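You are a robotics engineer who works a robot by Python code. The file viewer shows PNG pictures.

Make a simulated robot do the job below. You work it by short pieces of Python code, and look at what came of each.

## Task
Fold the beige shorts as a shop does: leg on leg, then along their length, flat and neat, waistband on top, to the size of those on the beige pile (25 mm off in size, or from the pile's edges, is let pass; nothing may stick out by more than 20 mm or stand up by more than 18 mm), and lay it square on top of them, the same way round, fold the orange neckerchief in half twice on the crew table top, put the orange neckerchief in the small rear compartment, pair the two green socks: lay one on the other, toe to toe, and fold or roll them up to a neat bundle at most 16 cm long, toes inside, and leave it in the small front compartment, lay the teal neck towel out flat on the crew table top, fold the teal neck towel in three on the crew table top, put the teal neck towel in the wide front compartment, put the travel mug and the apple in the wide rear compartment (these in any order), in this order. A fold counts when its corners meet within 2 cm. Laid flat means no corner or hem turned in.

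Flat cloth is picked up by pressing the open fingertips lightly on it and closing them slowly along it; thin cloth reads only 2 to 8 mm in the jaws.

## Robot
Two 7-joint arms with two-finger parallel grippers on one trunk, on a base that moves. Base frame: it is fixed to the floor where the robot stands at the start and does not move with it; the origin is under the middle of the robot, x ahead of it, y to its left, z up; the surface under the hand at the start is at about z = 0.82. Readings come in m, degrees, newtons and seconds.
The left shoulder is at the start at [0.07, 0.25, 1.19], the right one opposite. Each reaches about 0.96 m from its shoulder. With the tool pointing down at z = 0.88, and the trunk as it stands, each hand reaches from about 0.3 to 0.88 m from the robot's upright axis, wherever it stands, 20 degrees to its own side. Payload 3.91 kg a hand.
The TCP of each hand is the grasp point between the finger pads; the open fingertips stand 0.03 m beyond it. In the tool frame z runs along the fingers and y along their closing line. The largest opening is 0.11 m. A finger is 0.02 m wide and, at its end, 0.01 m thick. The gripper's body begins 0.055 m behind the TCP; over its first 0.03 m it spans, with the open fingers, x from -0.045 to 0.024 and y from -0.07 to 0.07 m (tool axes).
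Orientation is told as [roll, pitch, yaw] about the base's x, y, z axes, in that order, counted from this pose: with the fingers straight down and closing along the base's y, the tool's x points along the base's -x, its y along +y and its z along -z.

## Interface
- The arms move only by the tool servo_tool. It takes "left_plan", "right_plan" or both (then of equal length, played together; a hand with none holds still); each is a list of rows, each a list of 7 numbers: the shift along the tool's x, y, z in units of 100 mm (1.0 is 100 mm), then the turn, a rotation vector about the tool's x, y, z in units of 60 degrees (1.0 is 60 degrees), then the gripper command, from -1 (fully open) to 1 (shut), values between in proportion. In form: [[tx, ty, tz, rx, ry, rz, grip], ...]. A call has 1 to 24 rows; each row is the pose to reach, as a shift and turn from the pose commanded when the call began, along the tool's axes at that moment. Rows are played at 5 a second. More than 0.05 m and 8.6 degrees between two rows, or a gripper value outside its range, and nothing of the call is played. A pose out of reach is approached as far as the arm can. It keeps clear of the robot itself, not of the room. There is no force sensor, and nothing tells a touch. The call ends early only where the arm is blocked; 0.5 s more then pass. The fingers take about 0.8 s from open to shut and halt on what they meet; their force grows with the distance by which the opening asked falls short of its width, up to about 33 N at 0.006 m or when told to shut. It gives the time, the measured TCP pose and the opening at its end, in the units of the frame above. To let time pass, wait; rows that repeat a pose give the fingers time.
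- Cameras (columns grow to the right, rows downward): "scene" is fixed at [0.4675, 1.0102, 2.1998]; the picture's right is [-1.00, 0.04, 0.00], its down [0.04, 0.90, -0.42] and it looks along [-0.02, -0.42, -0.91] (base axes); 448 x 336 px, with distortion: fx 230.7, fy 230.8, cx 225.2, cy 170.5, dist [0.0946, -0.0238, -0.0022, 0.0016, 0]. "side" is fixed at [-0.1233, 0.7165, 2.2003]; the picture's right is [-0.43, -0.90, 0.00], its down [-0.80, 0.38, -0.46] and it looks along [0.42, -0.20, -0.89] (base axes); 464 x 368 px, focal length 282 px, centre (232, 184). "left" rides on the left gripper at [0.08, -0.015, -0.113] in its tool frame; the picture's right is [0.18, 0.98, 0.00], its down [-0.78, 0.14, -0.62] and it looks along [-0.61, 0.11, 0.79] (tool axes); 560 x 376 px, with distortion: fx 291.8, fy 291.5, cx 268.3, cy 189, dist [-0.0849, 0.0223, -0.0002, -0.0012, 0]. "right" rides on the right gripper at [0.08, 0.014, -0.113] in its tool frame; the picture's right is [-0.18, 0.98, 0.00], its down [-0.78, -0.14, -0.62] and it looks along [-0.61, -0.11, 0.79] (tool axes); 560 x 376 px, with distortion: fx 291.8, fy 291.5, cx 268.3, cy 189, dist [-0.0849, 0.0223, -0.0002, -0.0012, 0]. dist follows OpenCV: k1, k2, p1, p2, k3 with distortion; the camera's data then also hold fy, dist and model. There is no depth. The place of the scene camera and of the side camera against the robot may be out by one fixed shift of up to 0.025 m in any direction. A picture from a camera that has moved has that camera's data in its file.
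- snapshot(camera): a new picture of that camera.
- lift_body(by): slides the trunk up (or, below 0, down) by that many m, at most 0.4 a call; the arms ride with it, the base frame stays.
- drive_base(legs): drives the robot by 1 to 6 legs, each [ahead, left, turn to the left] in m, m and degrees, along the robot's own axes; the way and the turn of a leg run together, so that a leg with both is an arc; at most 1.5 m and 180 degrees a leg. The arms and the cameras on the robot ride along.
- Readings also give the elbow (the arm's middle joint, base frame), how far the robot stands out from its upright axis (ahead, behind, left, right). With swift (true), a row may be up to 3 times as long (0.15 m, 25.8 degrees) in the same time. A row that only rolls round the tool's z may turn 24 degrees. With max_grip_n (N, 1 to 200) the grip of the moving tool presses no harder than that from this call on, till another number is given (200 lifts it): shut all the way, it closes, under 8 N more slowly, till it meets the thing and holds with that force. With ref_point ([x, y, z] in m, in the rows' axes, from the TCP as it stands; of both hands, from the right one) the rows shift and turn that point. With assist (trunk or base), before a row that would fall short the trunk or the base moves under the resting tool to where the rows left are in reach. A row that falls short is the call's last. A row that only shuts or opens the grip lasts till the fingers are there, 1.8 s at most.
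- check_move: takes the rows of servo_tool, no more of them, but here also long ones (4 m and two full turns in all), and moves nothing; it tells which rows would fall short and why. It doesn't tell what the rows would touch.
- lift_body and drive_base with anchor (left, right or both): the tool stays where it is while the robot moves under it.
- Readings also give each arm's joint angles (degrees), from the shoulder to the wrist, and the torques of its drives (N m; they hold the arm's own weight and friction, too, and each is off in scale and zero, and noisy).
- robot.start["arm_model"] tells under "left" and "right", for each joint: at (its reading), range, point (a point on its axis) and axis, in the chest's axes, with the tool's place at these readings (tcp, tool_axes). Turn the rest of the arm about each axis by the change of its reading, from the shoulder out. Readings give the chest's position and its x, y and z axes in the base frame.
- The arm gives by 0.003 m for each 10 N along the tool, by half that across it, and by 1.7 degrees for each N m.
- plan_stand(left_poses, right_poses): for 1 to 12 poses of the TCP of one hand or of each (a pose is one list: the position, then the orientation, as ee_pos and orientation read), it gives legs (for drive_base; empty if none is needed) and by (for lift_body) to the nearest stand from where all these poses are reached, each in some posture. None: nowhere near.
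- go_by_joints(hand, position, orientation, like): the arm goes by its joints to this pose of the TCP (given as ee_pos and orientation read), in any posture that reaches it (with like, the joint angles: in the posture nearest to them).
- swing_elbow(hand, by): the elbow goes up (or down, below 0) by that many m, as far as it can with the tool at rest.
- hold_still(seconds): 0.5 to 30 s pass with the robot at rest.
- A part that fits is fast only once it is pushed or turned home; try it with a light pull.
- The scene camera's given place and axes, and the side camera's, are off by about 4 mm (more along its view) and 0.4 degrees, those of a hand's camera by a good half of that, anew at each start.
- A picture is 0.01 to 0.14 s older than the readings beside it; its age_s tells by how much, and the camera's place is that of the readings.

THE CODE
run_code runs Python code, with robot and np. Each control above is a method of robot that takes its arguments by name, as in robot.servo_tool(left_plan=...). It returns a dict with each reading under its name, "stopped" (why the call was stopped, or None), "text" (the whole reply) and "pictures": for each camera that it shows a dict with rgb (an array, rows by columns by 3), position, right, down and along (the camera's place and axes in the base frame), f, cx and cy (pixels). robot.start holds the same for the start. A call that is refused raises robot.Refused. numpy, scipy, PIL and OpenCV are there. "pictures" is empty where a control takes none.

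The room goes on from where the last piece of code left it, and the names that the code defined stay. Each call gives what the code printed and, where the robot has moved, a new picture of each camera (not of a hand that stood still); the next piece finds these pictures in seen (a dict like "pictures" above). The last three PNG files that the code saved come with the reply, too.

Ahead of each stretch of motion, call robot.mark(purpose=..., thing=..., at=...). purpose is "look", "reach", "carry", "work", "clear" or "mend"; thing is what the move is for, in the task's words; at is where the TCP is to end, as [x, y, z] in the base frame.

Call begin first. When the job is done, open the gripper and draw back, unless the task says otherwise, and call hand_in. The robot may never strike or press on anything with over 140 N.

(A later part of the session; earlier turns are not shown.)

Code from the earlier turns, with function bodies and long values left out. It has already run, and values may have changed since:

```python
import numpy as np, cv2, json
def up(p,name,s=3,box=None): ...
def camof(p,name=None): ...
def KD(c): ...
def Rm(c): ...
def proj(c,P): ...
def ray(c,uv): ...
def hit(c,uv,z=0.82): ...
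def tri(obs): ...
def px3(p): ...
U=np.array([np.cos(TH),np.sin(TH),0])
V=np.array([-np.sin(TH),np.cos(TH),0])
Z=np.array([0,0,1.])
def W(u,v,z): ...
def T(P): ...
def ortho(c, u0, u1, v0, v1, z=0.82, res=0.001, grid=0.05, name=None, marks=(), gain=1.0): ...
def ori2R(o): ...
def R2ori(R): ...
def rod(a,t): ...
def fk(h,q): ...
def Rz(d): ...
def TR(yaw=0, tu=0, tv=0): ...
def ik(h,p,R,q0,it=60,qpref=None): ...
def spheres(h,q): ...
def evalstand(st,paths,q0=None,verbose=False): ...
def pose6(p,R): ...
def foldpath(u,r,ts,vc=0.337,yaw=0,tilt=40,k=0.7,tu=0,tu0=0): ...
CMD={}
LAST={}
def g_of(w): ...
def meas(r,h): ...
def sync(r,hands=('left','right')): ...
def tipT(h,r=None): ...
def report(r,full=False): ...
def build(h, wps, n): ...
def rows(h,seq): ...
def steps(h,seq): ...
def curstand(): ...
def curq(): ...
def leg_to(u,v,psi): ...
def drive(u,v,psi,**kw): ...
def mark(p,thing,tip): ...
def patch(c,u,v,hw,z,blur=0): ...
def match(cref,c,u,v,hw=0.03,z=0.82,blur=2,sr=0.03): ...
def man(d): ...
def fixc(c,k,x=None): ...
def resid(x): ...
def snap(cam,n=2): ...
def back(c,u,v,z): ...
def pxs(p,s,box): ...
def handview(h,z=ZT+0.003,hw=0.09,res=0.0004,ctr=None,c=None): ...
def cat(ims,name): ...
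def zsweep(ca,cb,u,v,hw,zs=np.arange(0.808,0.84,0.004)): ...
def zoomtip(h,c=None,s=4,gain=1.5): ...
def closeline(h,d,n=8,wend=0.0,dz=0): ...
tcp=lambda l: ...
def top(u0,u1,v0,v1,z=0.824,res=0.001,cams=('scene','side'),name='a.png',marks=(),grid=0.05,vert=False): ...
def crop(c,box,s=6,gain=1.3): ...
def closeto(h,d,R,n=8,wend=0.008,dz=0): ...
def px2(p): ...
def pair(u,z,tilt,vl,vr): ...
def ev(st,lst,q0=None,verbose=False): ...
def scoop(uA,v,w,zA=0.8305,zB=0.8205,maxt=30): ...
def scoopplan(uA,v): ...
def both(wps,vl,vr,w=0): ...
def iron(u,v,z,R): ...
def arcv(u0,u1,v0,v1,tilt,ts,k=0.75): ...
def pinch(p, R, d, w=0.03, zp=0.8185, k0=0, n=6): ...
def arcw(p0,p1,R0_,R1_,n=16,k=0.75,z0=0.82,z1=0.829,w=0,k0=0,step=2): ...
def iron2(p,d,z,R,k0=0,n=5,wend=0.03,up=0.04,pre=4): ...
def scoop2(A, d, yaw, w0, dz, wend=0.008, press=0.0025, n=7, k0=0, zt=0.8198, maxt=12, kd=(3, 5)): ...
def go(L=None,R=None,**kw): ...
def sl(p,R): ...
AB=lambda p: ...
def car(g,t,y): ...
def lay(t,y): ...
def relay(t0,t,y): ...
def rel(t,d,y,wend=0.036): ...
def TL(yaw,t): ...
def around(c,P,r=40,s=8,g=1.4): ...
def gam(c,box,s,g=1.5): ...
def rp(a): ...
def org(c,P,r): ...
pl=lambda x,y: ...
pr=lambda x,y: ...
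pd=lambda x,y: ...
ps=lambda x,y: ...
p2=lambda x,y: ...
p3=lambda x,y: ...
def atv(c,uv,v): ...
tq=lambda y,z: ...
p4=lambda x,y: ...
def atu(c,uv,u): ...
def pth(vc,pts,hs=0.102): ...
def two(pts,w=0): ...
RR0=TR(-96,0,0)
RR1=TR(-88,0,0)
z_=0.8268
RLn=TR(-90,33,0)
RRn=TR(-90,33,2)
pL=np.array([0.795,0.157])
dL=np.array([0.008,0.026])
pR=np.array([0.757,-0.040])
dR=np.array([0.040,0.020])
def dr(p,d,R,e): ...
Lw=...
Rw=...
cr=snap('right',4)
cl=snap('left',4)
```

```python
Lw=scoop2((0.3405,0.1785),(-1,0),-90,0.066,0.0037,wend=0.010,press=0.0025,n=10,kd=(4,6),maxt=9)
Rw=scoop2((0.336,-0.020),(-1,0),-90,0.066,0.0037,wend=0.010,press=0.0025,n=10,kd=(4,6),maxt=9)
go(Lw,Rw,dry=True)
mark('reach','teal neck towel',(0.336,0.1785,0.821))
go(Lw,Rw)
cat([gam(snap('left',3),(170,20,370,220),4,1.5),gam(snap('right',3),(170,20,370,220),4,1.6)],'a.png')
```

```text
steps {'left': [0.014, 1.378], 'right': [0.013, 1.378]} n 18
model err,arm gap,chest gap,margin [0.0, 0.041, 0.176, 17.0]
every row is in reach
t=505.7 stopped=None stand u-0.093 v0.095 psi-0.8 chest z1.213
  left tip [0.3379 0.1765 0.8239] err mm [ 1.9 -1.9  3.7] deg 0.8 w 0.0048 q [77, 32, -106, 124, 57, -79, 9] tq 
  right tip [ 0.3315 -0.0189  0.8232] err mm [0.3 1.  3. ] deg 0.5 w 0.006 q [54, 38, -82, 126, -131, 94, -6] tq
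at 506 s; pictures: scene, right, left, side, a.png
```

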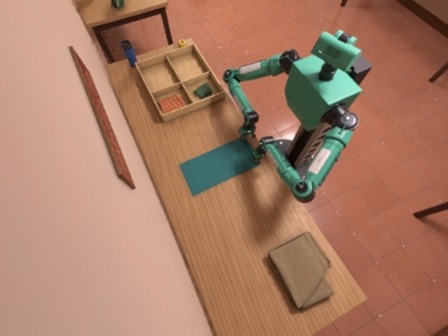

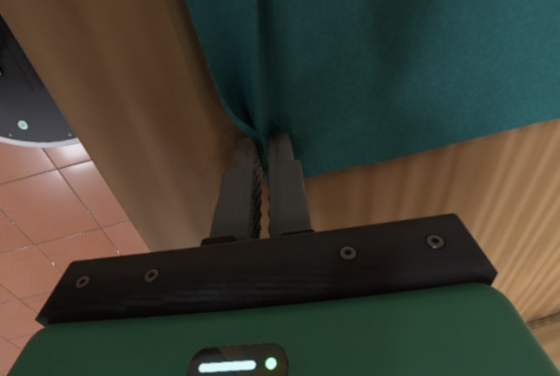

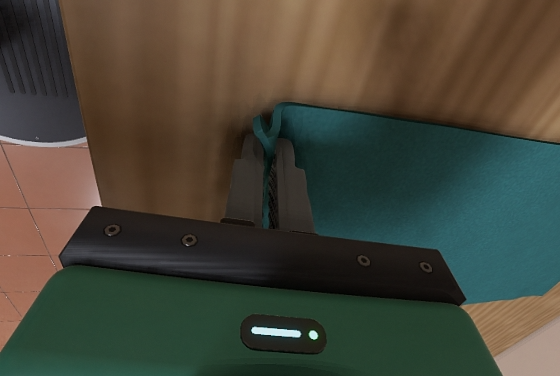

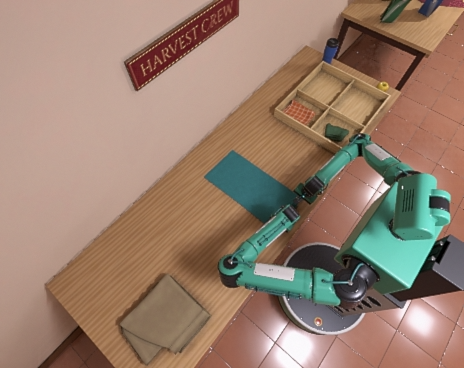

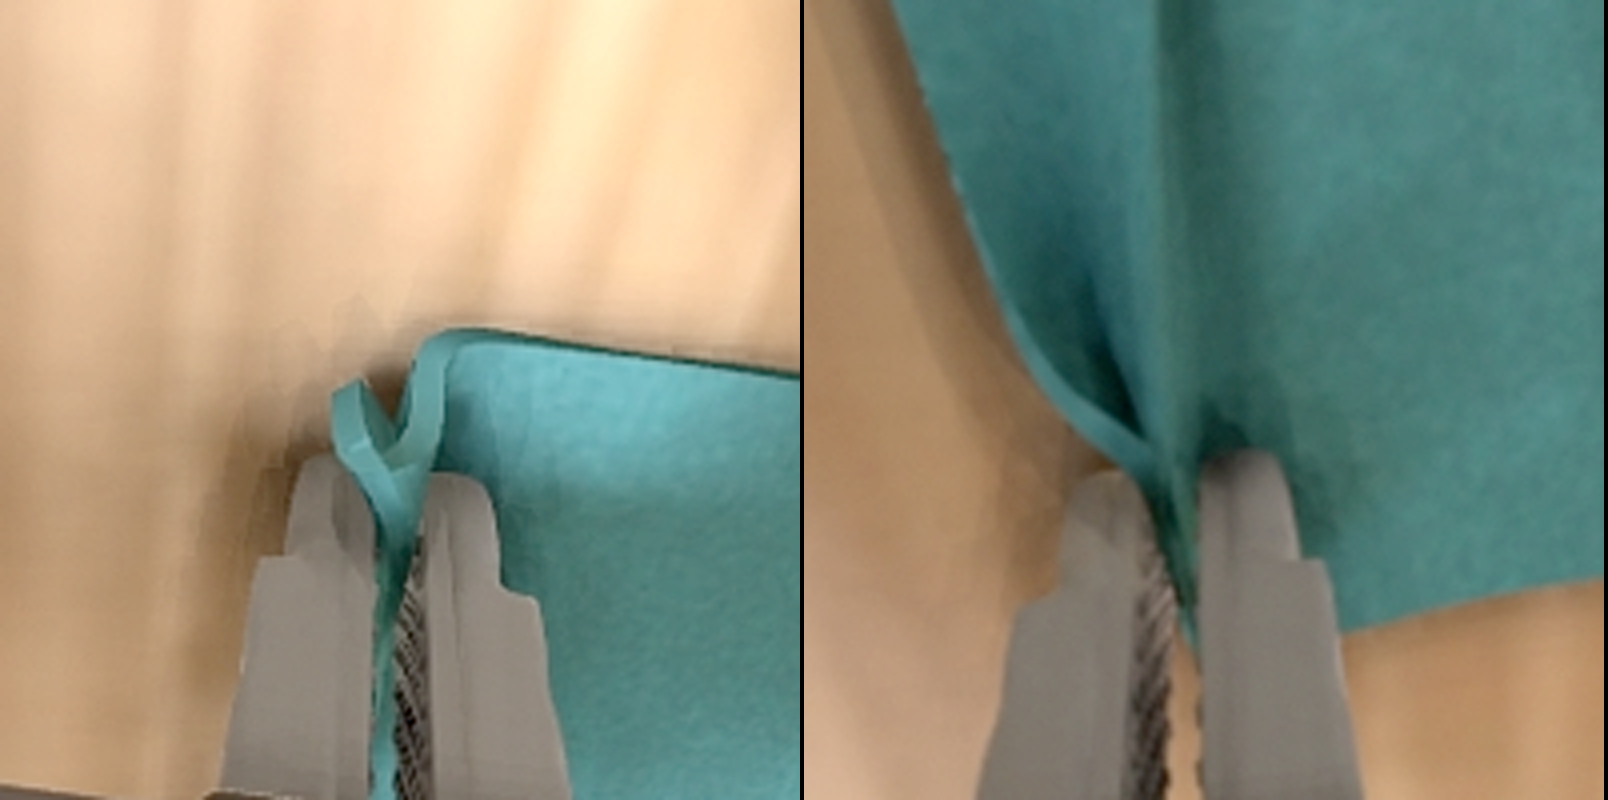

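```python
pL1=np.array([0.585,0.1715]);pR1=np.array([0.583,-0.0235])
Lw=arcw(tipT('left',LAST),pL1,CMD['left'][1],TR(-90,-27,0),n=20,k=0.75,z0=0.824,z1=0.836)+[(21,None,None,0)]
Rw=arcw(tipT('right',LAST),pR1,CMD['right'][1],TR(-90,-27,2),n=20,k=0.75,z0=0.824,z1=0.836)+[(21,None,None,0)]
go(Lw,Rw,dry=True)
mark('work','teal neck towel',(*pL1,0.836))
go(Lw,Rw)
cr=snap('right',3);cl=snap('left',3)
cat([gam(cl,(60,20,400,230),3,1.5),gam(cr,(170,20,370,230),3,1.6)],'a.png')
top(0.35,0.9,-0.1,0.3,z=0.828,res=0.0008,name='c.png')
```

```text
steps {'left': [0.023, 2.898], 'right': [0.023, 2.902]} n 21
model err,arm gap,chest gap,margin [0.0, 0.037, 0.193, 10.0]
every row is in reach
t=510.4 stopped=None stand u-0.093 v0.095 psi-0.8 chest z1.213
  left tip [0.5844 0.1708 0.8365] err mm [-0.7 -0.7  0.6] deg 0.3 w 0.0046 q [77, 6, -94, 39, 101, -98, -56] tq 
  right tip [ 0.5833 -0.0234  0.8348] err mm [ 0.2  0.  -1.1] deg 0.5 w 0.0056 q [71, 10, -77, 42, -94, 104, -58] tq
at 510 s; pictures: scene, right, left, side, a.png, c.png
```

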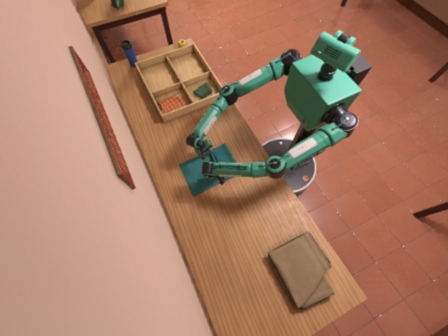

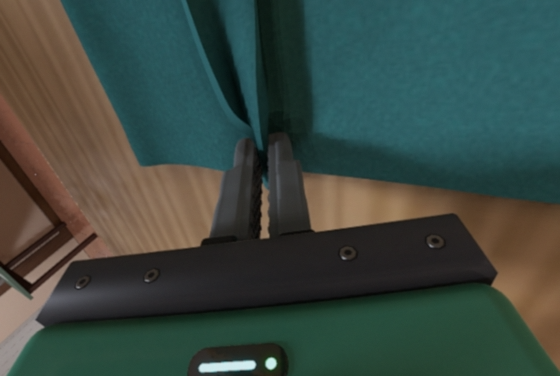

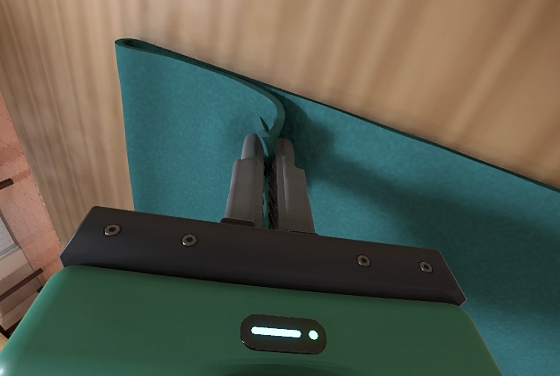

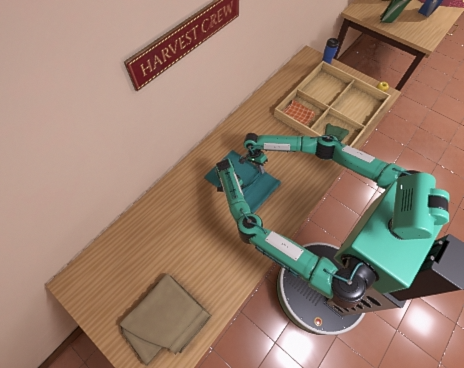

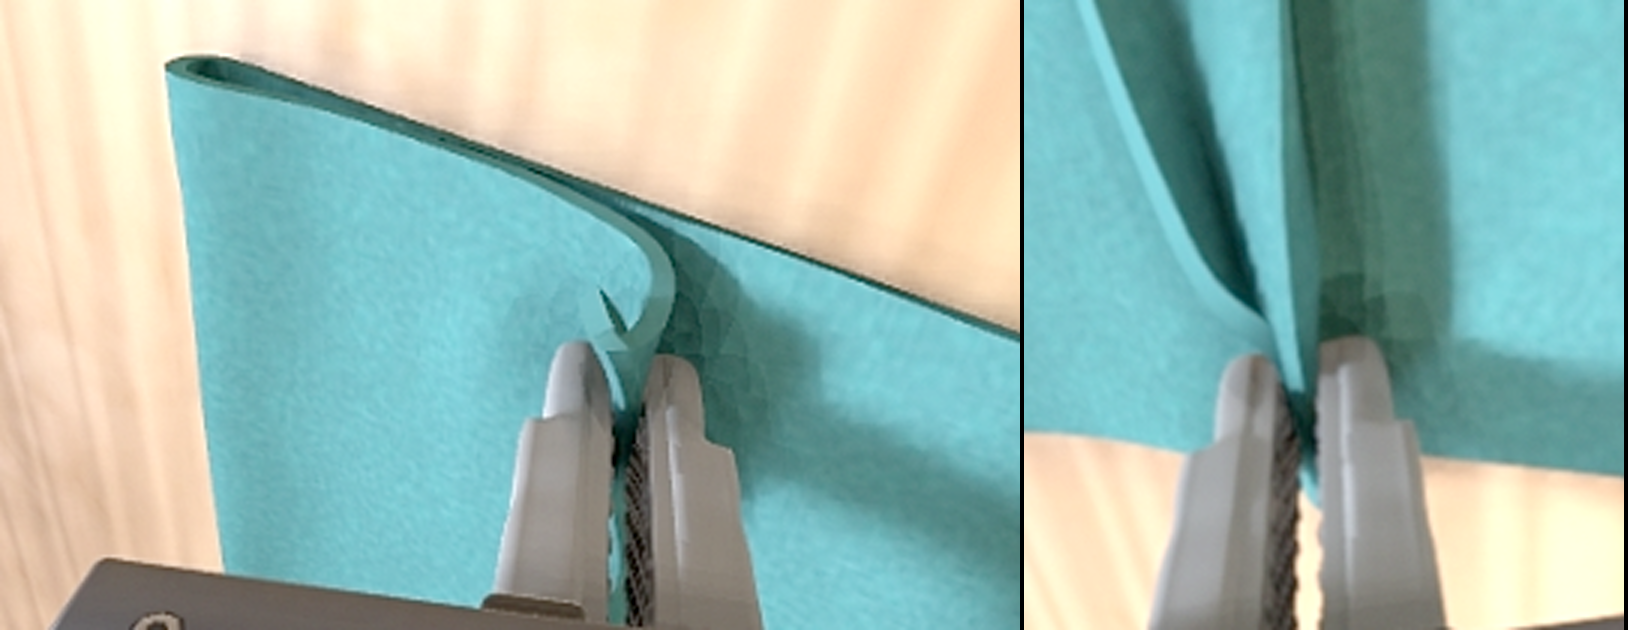

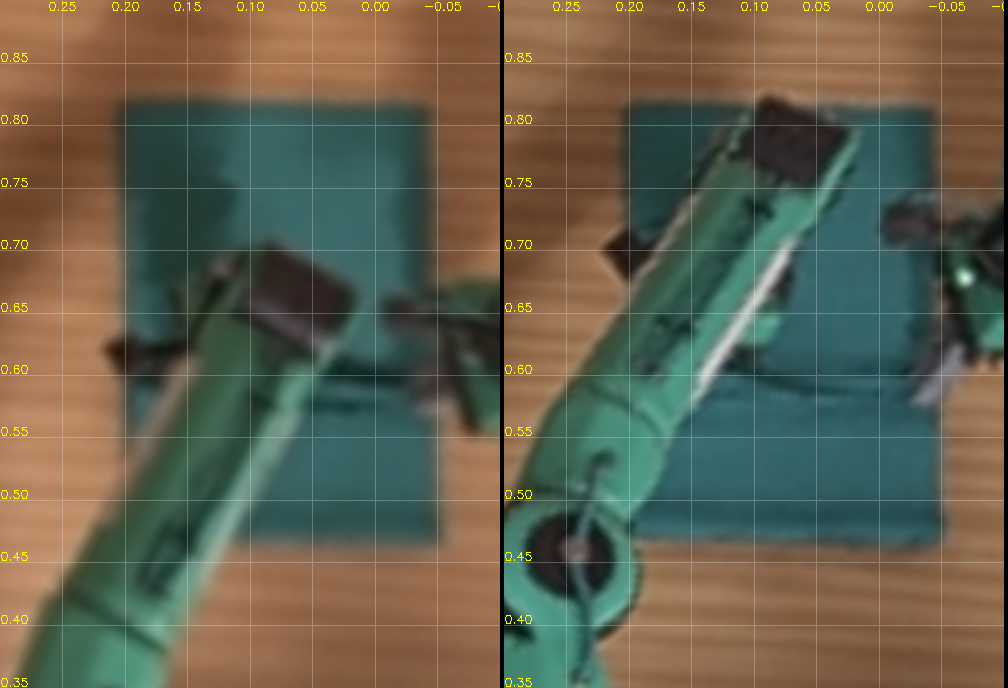

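```python
def relb(p,sg,tv=0,z=0.836):
    q=lambda s,zz:(p[0]+sg*s,p[1],zz)
    return [(2,q(0.008,z),TR(-90,-18*sg,tv),0.018),(6,q(0.024,z-0.001),TR(-90,-3*sg,tv),0.05),(9,q(0.052,z-0.001),TR(-90,0,0),0.05),(13,q(0.088,z+0.001),TR(-90,0,0),0.05),(17,q(0.095,z+0.055),TR(-90,0,0),0.06)]
Lw=relb(pL1,1);Rw=relb(pR1,1,1)
go(Lw,Rw,dry=True)
mark('clear','teal neck towel',(0.68,0.1715,0.891))
go(Lw,Rw)
cr=snap('right',3);cl=snap('left',3)
cat([ortho(cl,0.44,0.85,0.0,0.25,z=0.8275,res=0.0005,grid=0.02,gain=1.4),ortho(cr,0.44,0.85,-0.10,0.06,z=0.8275,res=0.0005,grid=0.02,gain=1.5)],'b.png')
top(0.35,0.9,-0.1,0.3,z=0.828,res=0.0008,name='c.png')
```

```text
steps {'left': [0.018, 5.058], 'right': [0.018, 5.079]} n 17
model err,arm gap,chest gap,margin [0.0, 0.037, 0.281, 13.0]
every row is in reach
t=514.7 stopped=None stand u-0.093 v0.095 psi-0.8 chest z1.214
  left tip [0.6796 0.1707 0.8901] err mm [-0.2 -0.8 -0.9] deg 0.3 w 0.0597 q [84, 9, -95, 48, 90, -81, -51] tq 
  right tip [ 0.6784 -0.0223  0.8921] err mm [0.4 1.2 1.1] deg 0.1 w 0.0598 q [77, 12, -78, 50, -105, 88, -54] tq
at 515 s; pictures: scene, right, left, side, b.png, c.png
```

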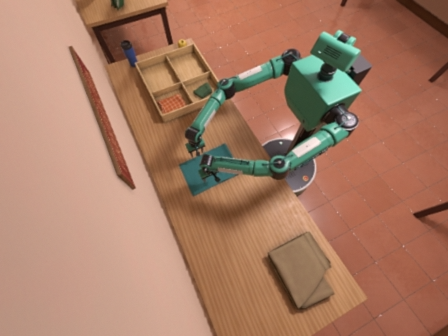

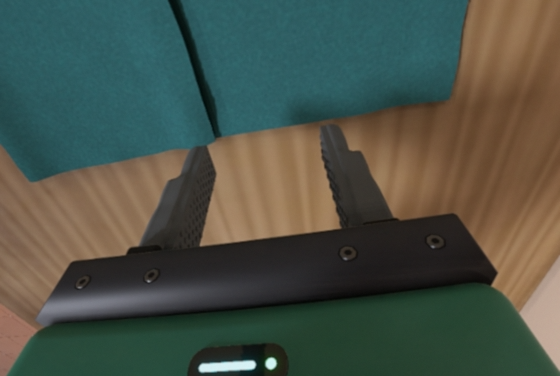

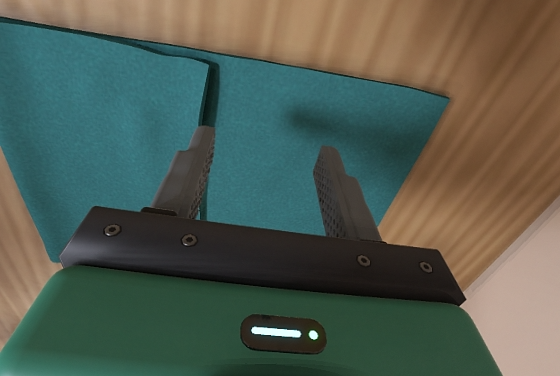

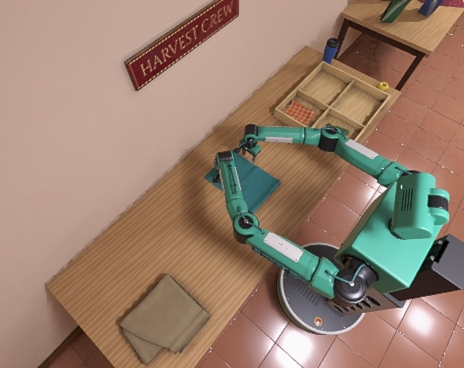

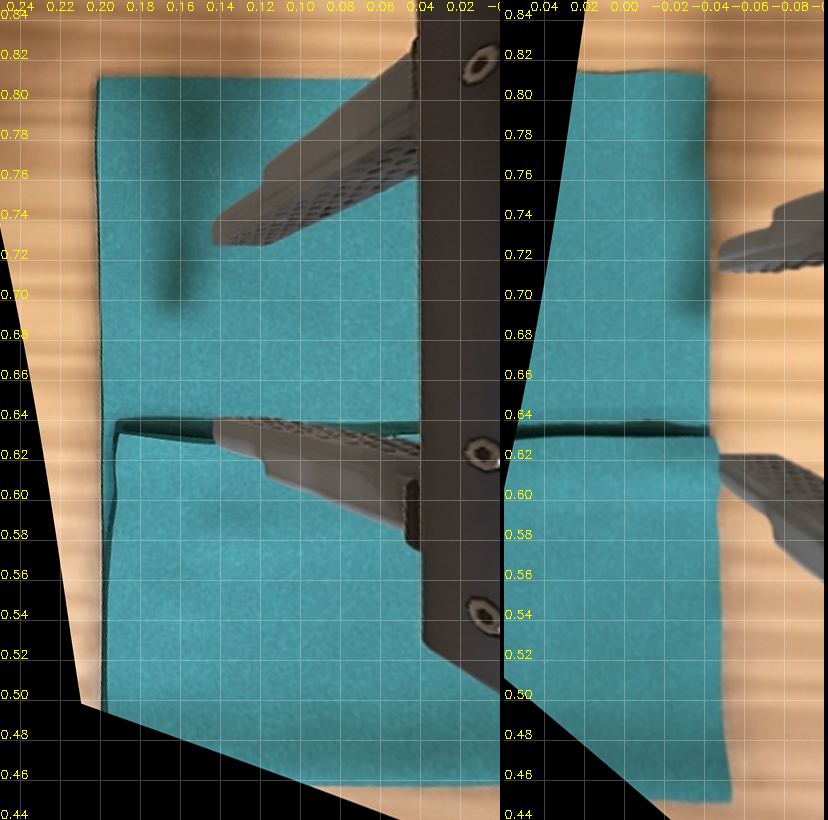

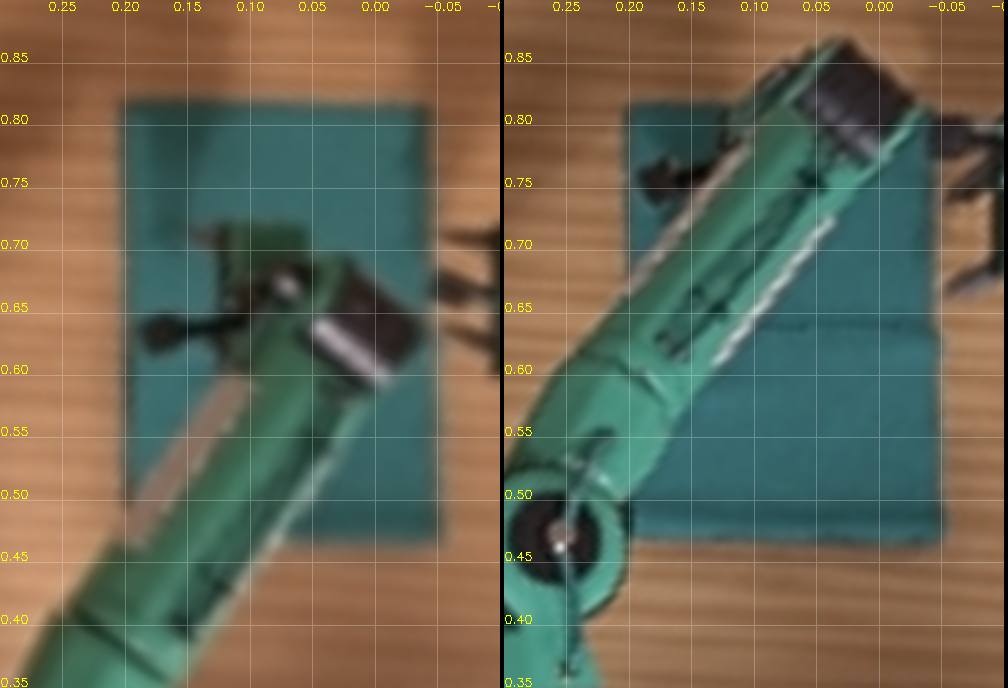

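```python
mark('reach','teal neck towel',(0.81,0.175,0.89))
drive(0.04,0.085,0)
CMD['left'][2]=0.06;CMD['right'][2]=0.06
cr=snap('right',3);cl=snap('left',3)
cat([ortho(cl,0.60,0.86,0.08,0.25,z=0.8235,res=0.0004,grid=0.02,gain=1.4),ortho(cr,0.60,0.86,-0.10,0.06,z=0.8235,res=0.0004,grid=0.02,gain=1.5)],'b.png')
```

```text
t=516.8 stopped=None stand u0.045 v0.090 psi0.1 chest z1.212
  left tip [0.8131 0.1748 0.8909] err mm [0. 0. 0.] deg 0.0 w 0.0597 q [84, 10, -95, 48, 90, -81, -50] tq 
  right tip [ 0.8146 -0.0195  0.8915] err mm [0. 0. 0.] deg 0.0 w 0.0598 q [77, 12, -78, 50, -105, 88, -54] tq
at 517 s; pictures: scene, right, left, side, b.png
```

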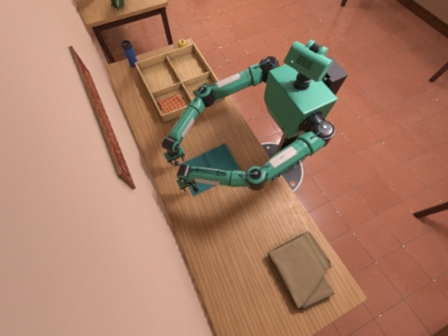

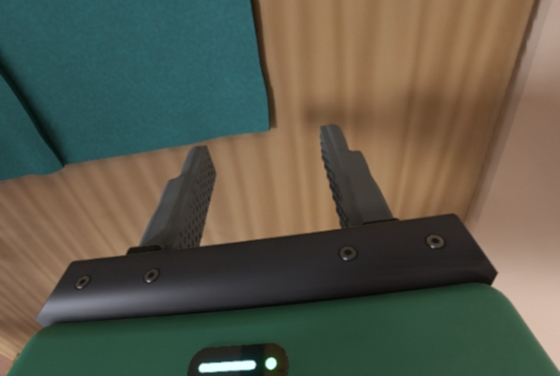

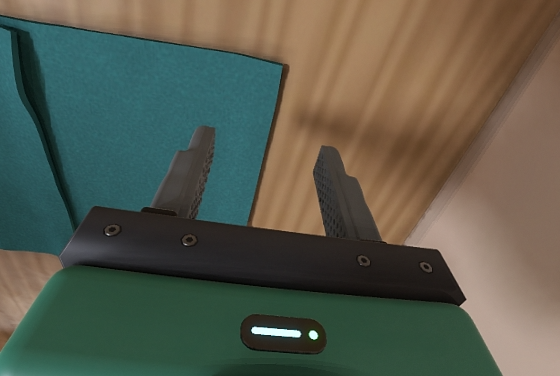

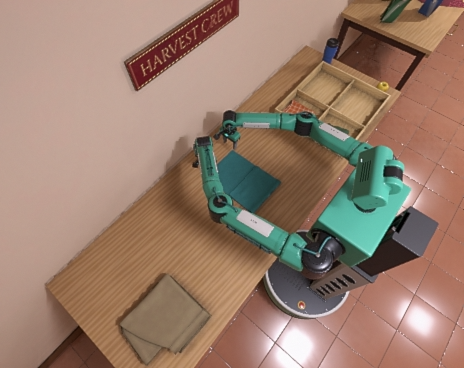

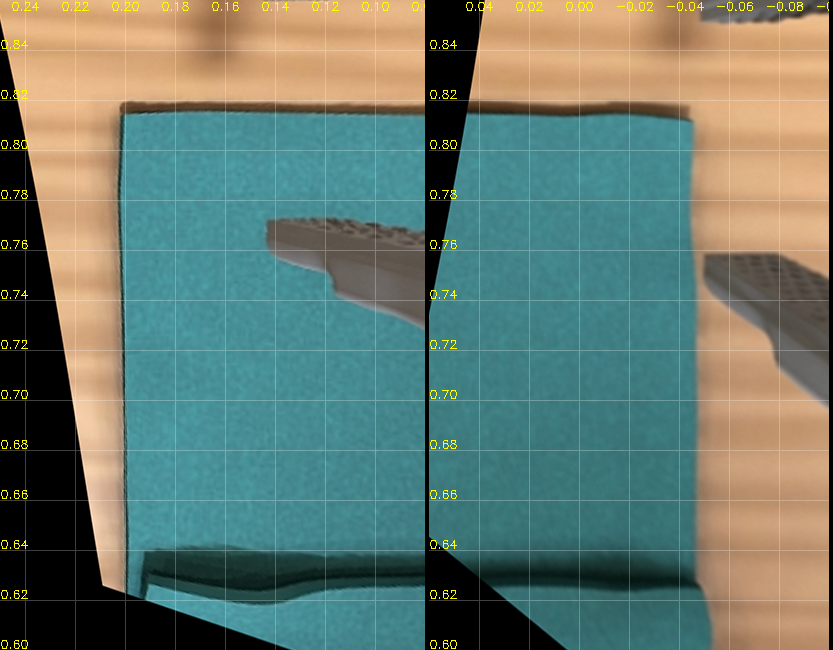

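```python
Lw=scoop2((0.764,0.177),(1,0),-90,0.066,0.0037,wend=0.010,press=0.0025,n=10,kd=(5,7),maxt=9)
Rw=scoop2((0.762,-0.022),(1,0),-90,0.066,0.0037,wend=0.010,press=0.0025,n=10,kd=(5,7),maxt=9)
go(Lw,Rw,dry=True)
mark('reach','teal neck towel',(0.768,0.177,0.821))
go(Lw,Rw)
cat([gam(snap('left',3),(170,20,370,220),4,1.5),gam(snap('right',3),(170,20,370,220),4,1.6)],'a.png')
```

```text
steps {'left': [0.016, 1.378], 'right': [0.016, 1.378]} n 19
model err,arm gap,chest gap,margin [0.0, 0.038, 0.283, 25.0]
every row is in reach
t=521.0 stopped=None stand u0.044 v0.090 psi0.1 chest z1.213
  left tip [0.7685 0.1757 0.823 ] err mm [-0.5 -1.3  2.8] deg 0.3 w 0.009 q [78, 9, -96, 46, 92, -84, -53] tq 
  right tip [ 0.765 -0.024  0.824] err mm [-2.  -1.9  3.8] deg 0.2 w 0.0107 q [72, 12, -80, 50, -102, 90, -53] tq
at 521 s; pictures: scene, right, left, side, a.png
```

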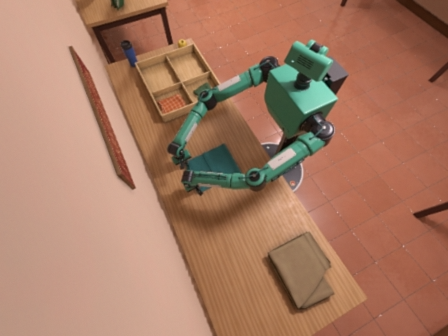

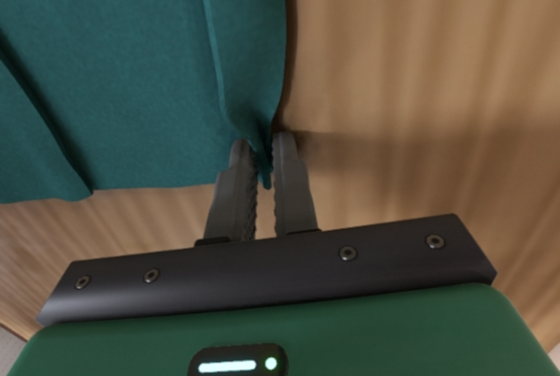

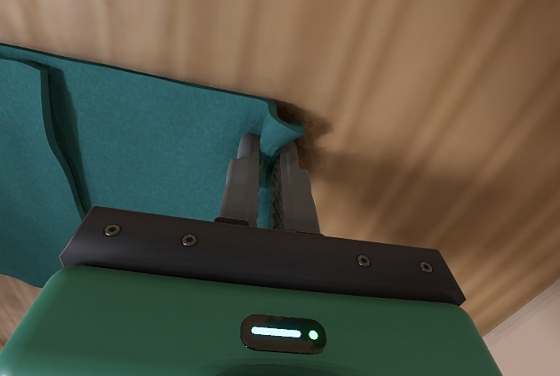

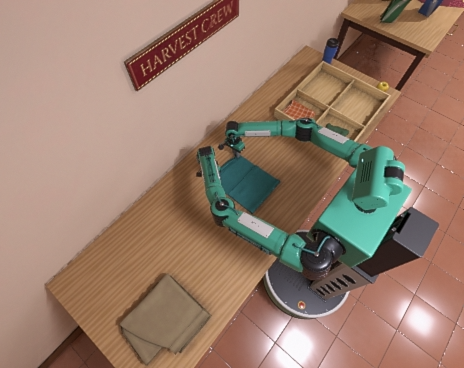

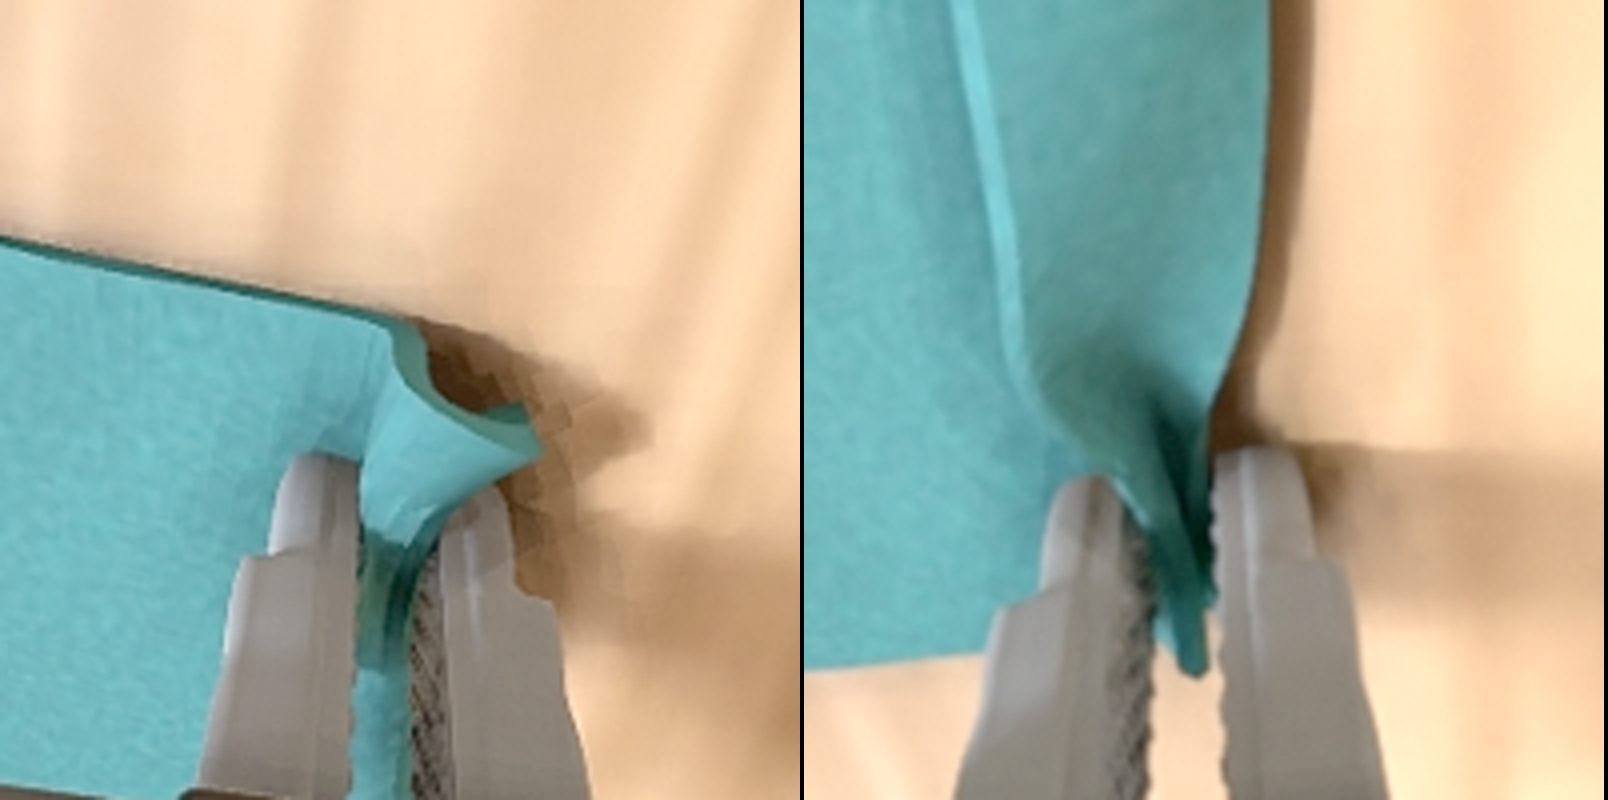

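```python
pL2=np.array([0.516,0.174]);pR2=np.array([0.514,-0.0265])
Lw=arcw(tipT('left',LAST),pL2,CMD['left'][1],TR(-90,27,0),n=22,k=0.78,z0=0.824,z1=0.847)+[(23,None,None,0)]
Rw=arcw(tipT('right',LAST),pR2,CMD['right'][1],TR(-90,27,2),n=22,k=0.78,z0=0.824,z1=0.847)+[(23,None,None,0)]
go(Lw,Rw,dry=True)
mark('work','teal neck towel',(*pL2,0.847))
go(Lw,Rw)
cr=snap('right',3);cl=snap('left',3)
cat([gam(cl,(150,20,500,230),3,1.5),gam(cr,(150,0,500,230),3,1.6)],'a.png')
top(0.38,0.75,-0.1,0.26,z=0.835,res=0.0006,name='c.png')
```

```text
steps {'left': [0.021, 2.71], 'right': [0.021, 2.714]} n 23
model err,arm gap,chest gap,margin [0.0, 0.041, 0.175, 15.0]
every row is in reach
t=526.4 stopped=None stand u0.045 v0.089 psi0.1 chest z1.213
  left tip [0.5155 0.1715 0.848 ] err mm [-0.5 -2.5  1.1] deg 0.1 w 0.0069 q [79, 31, -109, 127, 40, -83, 15] tq 
  right tip [ 0.5142 -0.0275  0.8479] err mm [ 0.4 -1.   1. ] deg 0.4 w 0.0062 q [59, 40, -89, 130, -147, 88, -1] tq
at 526 s; pictures: scene, right, left, side, c.png
```

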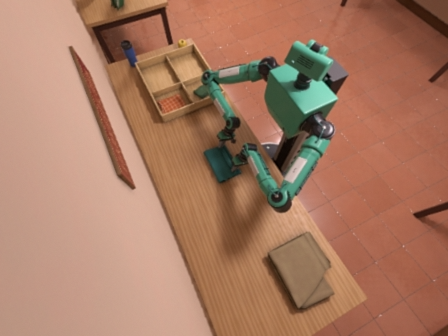

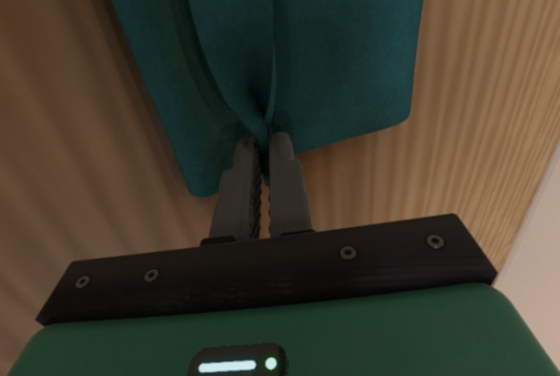

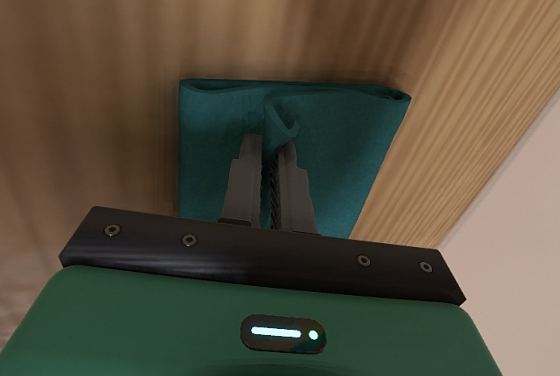

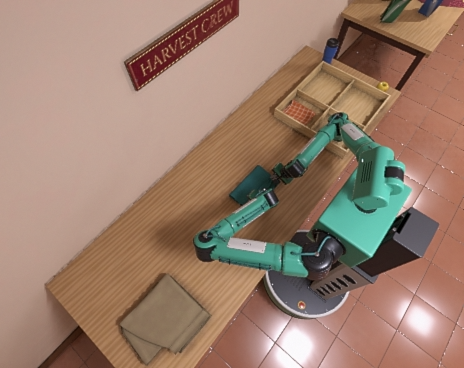

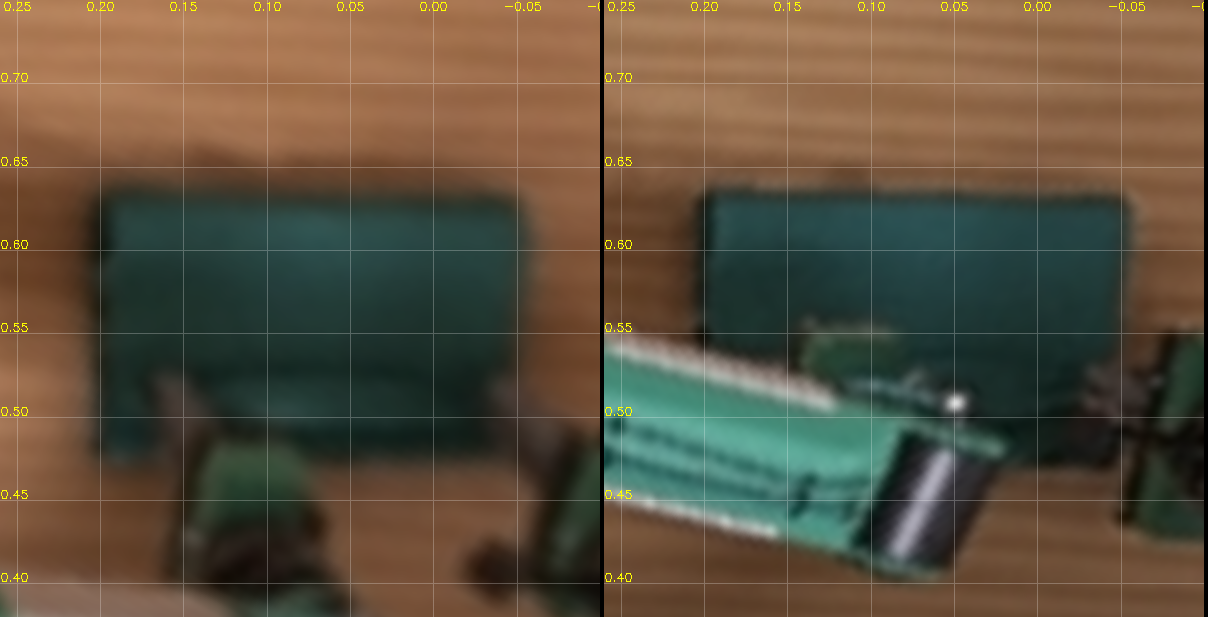

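```python
cat([gam(cl,(160,50,430,170),6,1.7)],'a.png')
def side(c,v,u0,u1,z0,z1,res=0.0002,g=1.7):
    us=np.arange(u0,u1,res);zs=np.arange(z1,z0,-res)
    P=us[None,:,None]*U+v*V+zs[:,None,None]*Z;uv=proj(c,P).astype(np.float32)
    im=cv2.remap(c['rgb'],uv[...,0],uv[...,1],cv2.INTER_CUBIC);im=np.ascontiguousarray(np.clip((im/255.)**0.6*255*g-20,0,255).astype(np.uint8))
    for u in np.arange(np.ceil(u0/0.02)*0.02,u1,0.02):
        x=int((u-u0)/res);cv2.line(im,(x,0),(x,12),(255,0,0),1);cv2.line(im,(x,im.shape[0]-25),(x,im.shape[0]),(255,0,0),1);cv2.putText(im,'%.2f'%u,(x-14,25),0,0.4,(255,0,0),1)
    for z in np.arange(np.ceil(z0/0.01)*0.01,z1,0.01):
        y=int((z1-z)/res);cv2.line(im,(0,y),(15,y),(255,0,0),1);cv2.putText(im,'%.2f'%z,(16,y+4),0,0.4,(255,0,0),1)
    return im
cat([side(cl,0.197,0.43,0.68,0.80,0.89)],'b.png')
```

```text
at 526 s; pictures: a.png, b.png
```

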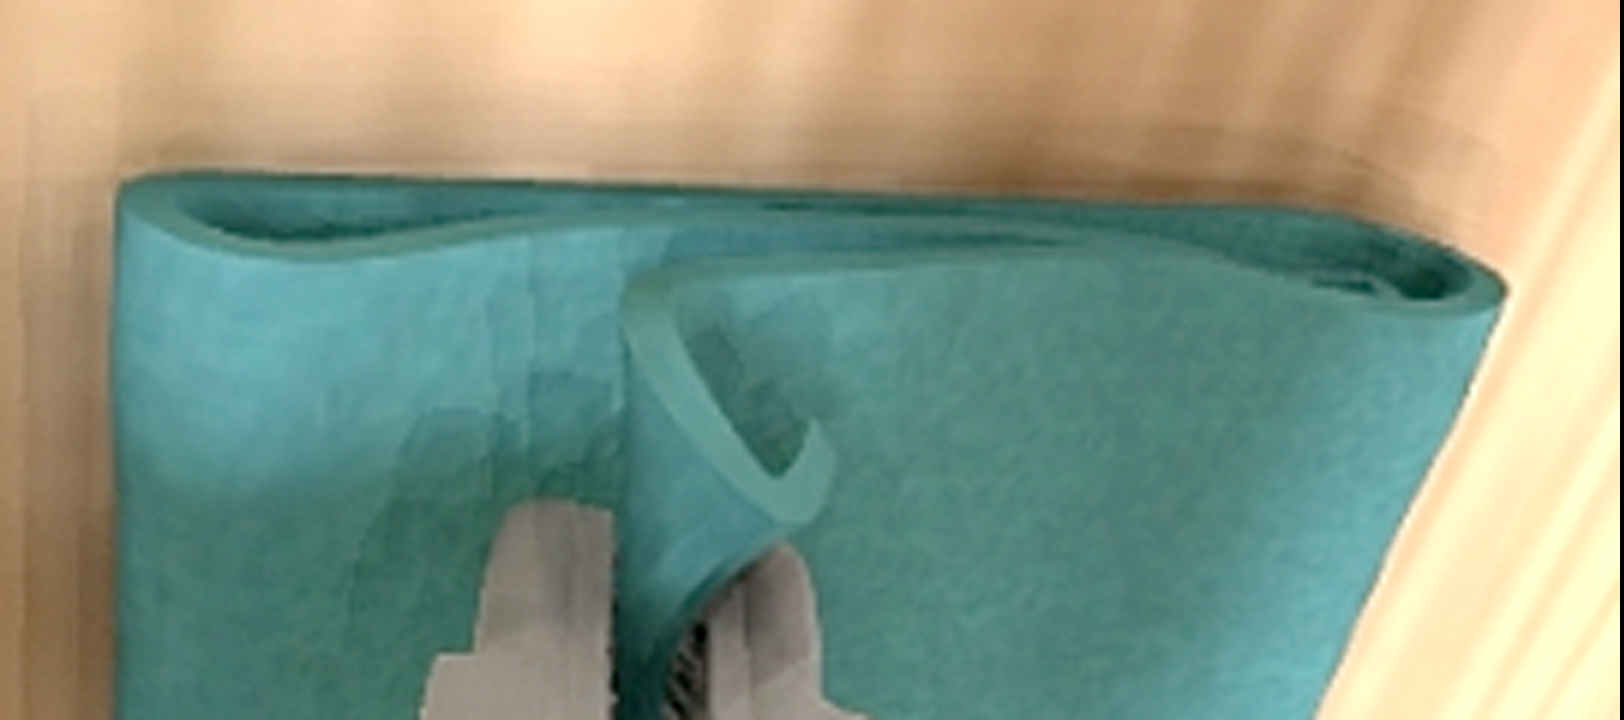

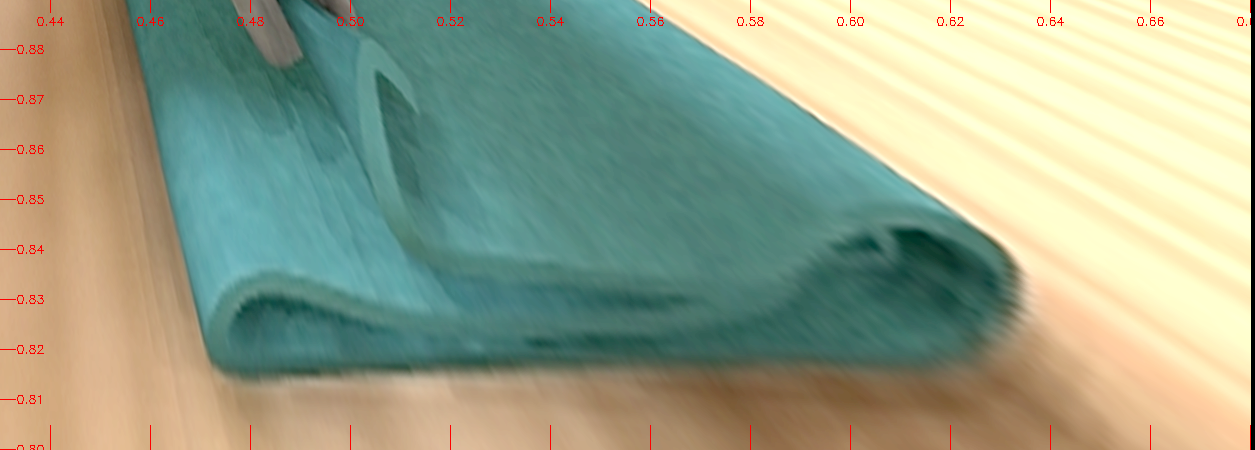

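```python
Lw=relb(pL2,-1,0,0.8485);Rw=relb(pR2,-1,1,0.8485)
Lw[-1]=(17,(0.44,pL2[1],0.905),TR(-90,0,0),0.06);Rw[-1]=(17,(0.44,pR2[1]-0.005,0.905),TR(-90,0,0),0.06)
go(Lw,Rw,dry=True)
mark('clear','teal neck towel',(0.44,0.174,0.905))
go(Lw,Rw)
cr=snap('right',3);cl=snap('left',3)
cat([ortho(cl,0.42,0.68,0.04,0.24,z=0.838,res=0.0004,grid=0.02,gain=1.6),ortho(cr,0.42,0.68,-0.10,0.06,z=0.838,res=0.0004,grid=0.02,gain=1.7)],'b.png')
cat([gam(cl,(270,50,520,170),6,1.6)],'a.png')
top(0.38,0.75,-0.1,0.26,z=0.838,res=0.0006,name='c.png')
```

```text
steps {'left': [0.019, 5.058], 'right': [0.019, 5.079]} n 17
model err,arm gap,chest gap,margin [0.0, 0.043, 0.165, 14.0]
every row is in reach
t=530.4 stopped=None stand u0.045 v0.089 psi0.1 chest z1.213
  left tip [0.4379 0.1723 0.9055] err mm [-2.1 -1.7  0.5] deg 0.1 w 0.0599 q [84, 33, -100, 128, 78, -83, 6] tq 
  right tip [ 0.4394 -0.0335  0.9048] err mm [-0.6 -2.1 -0.2] deg 0.2 w 0.0604 q [65, 40, -80, 131, -108, 98, -1] tq
at 530 s; pictures: scene, right, left, side, b.png, a.png, c.png
```

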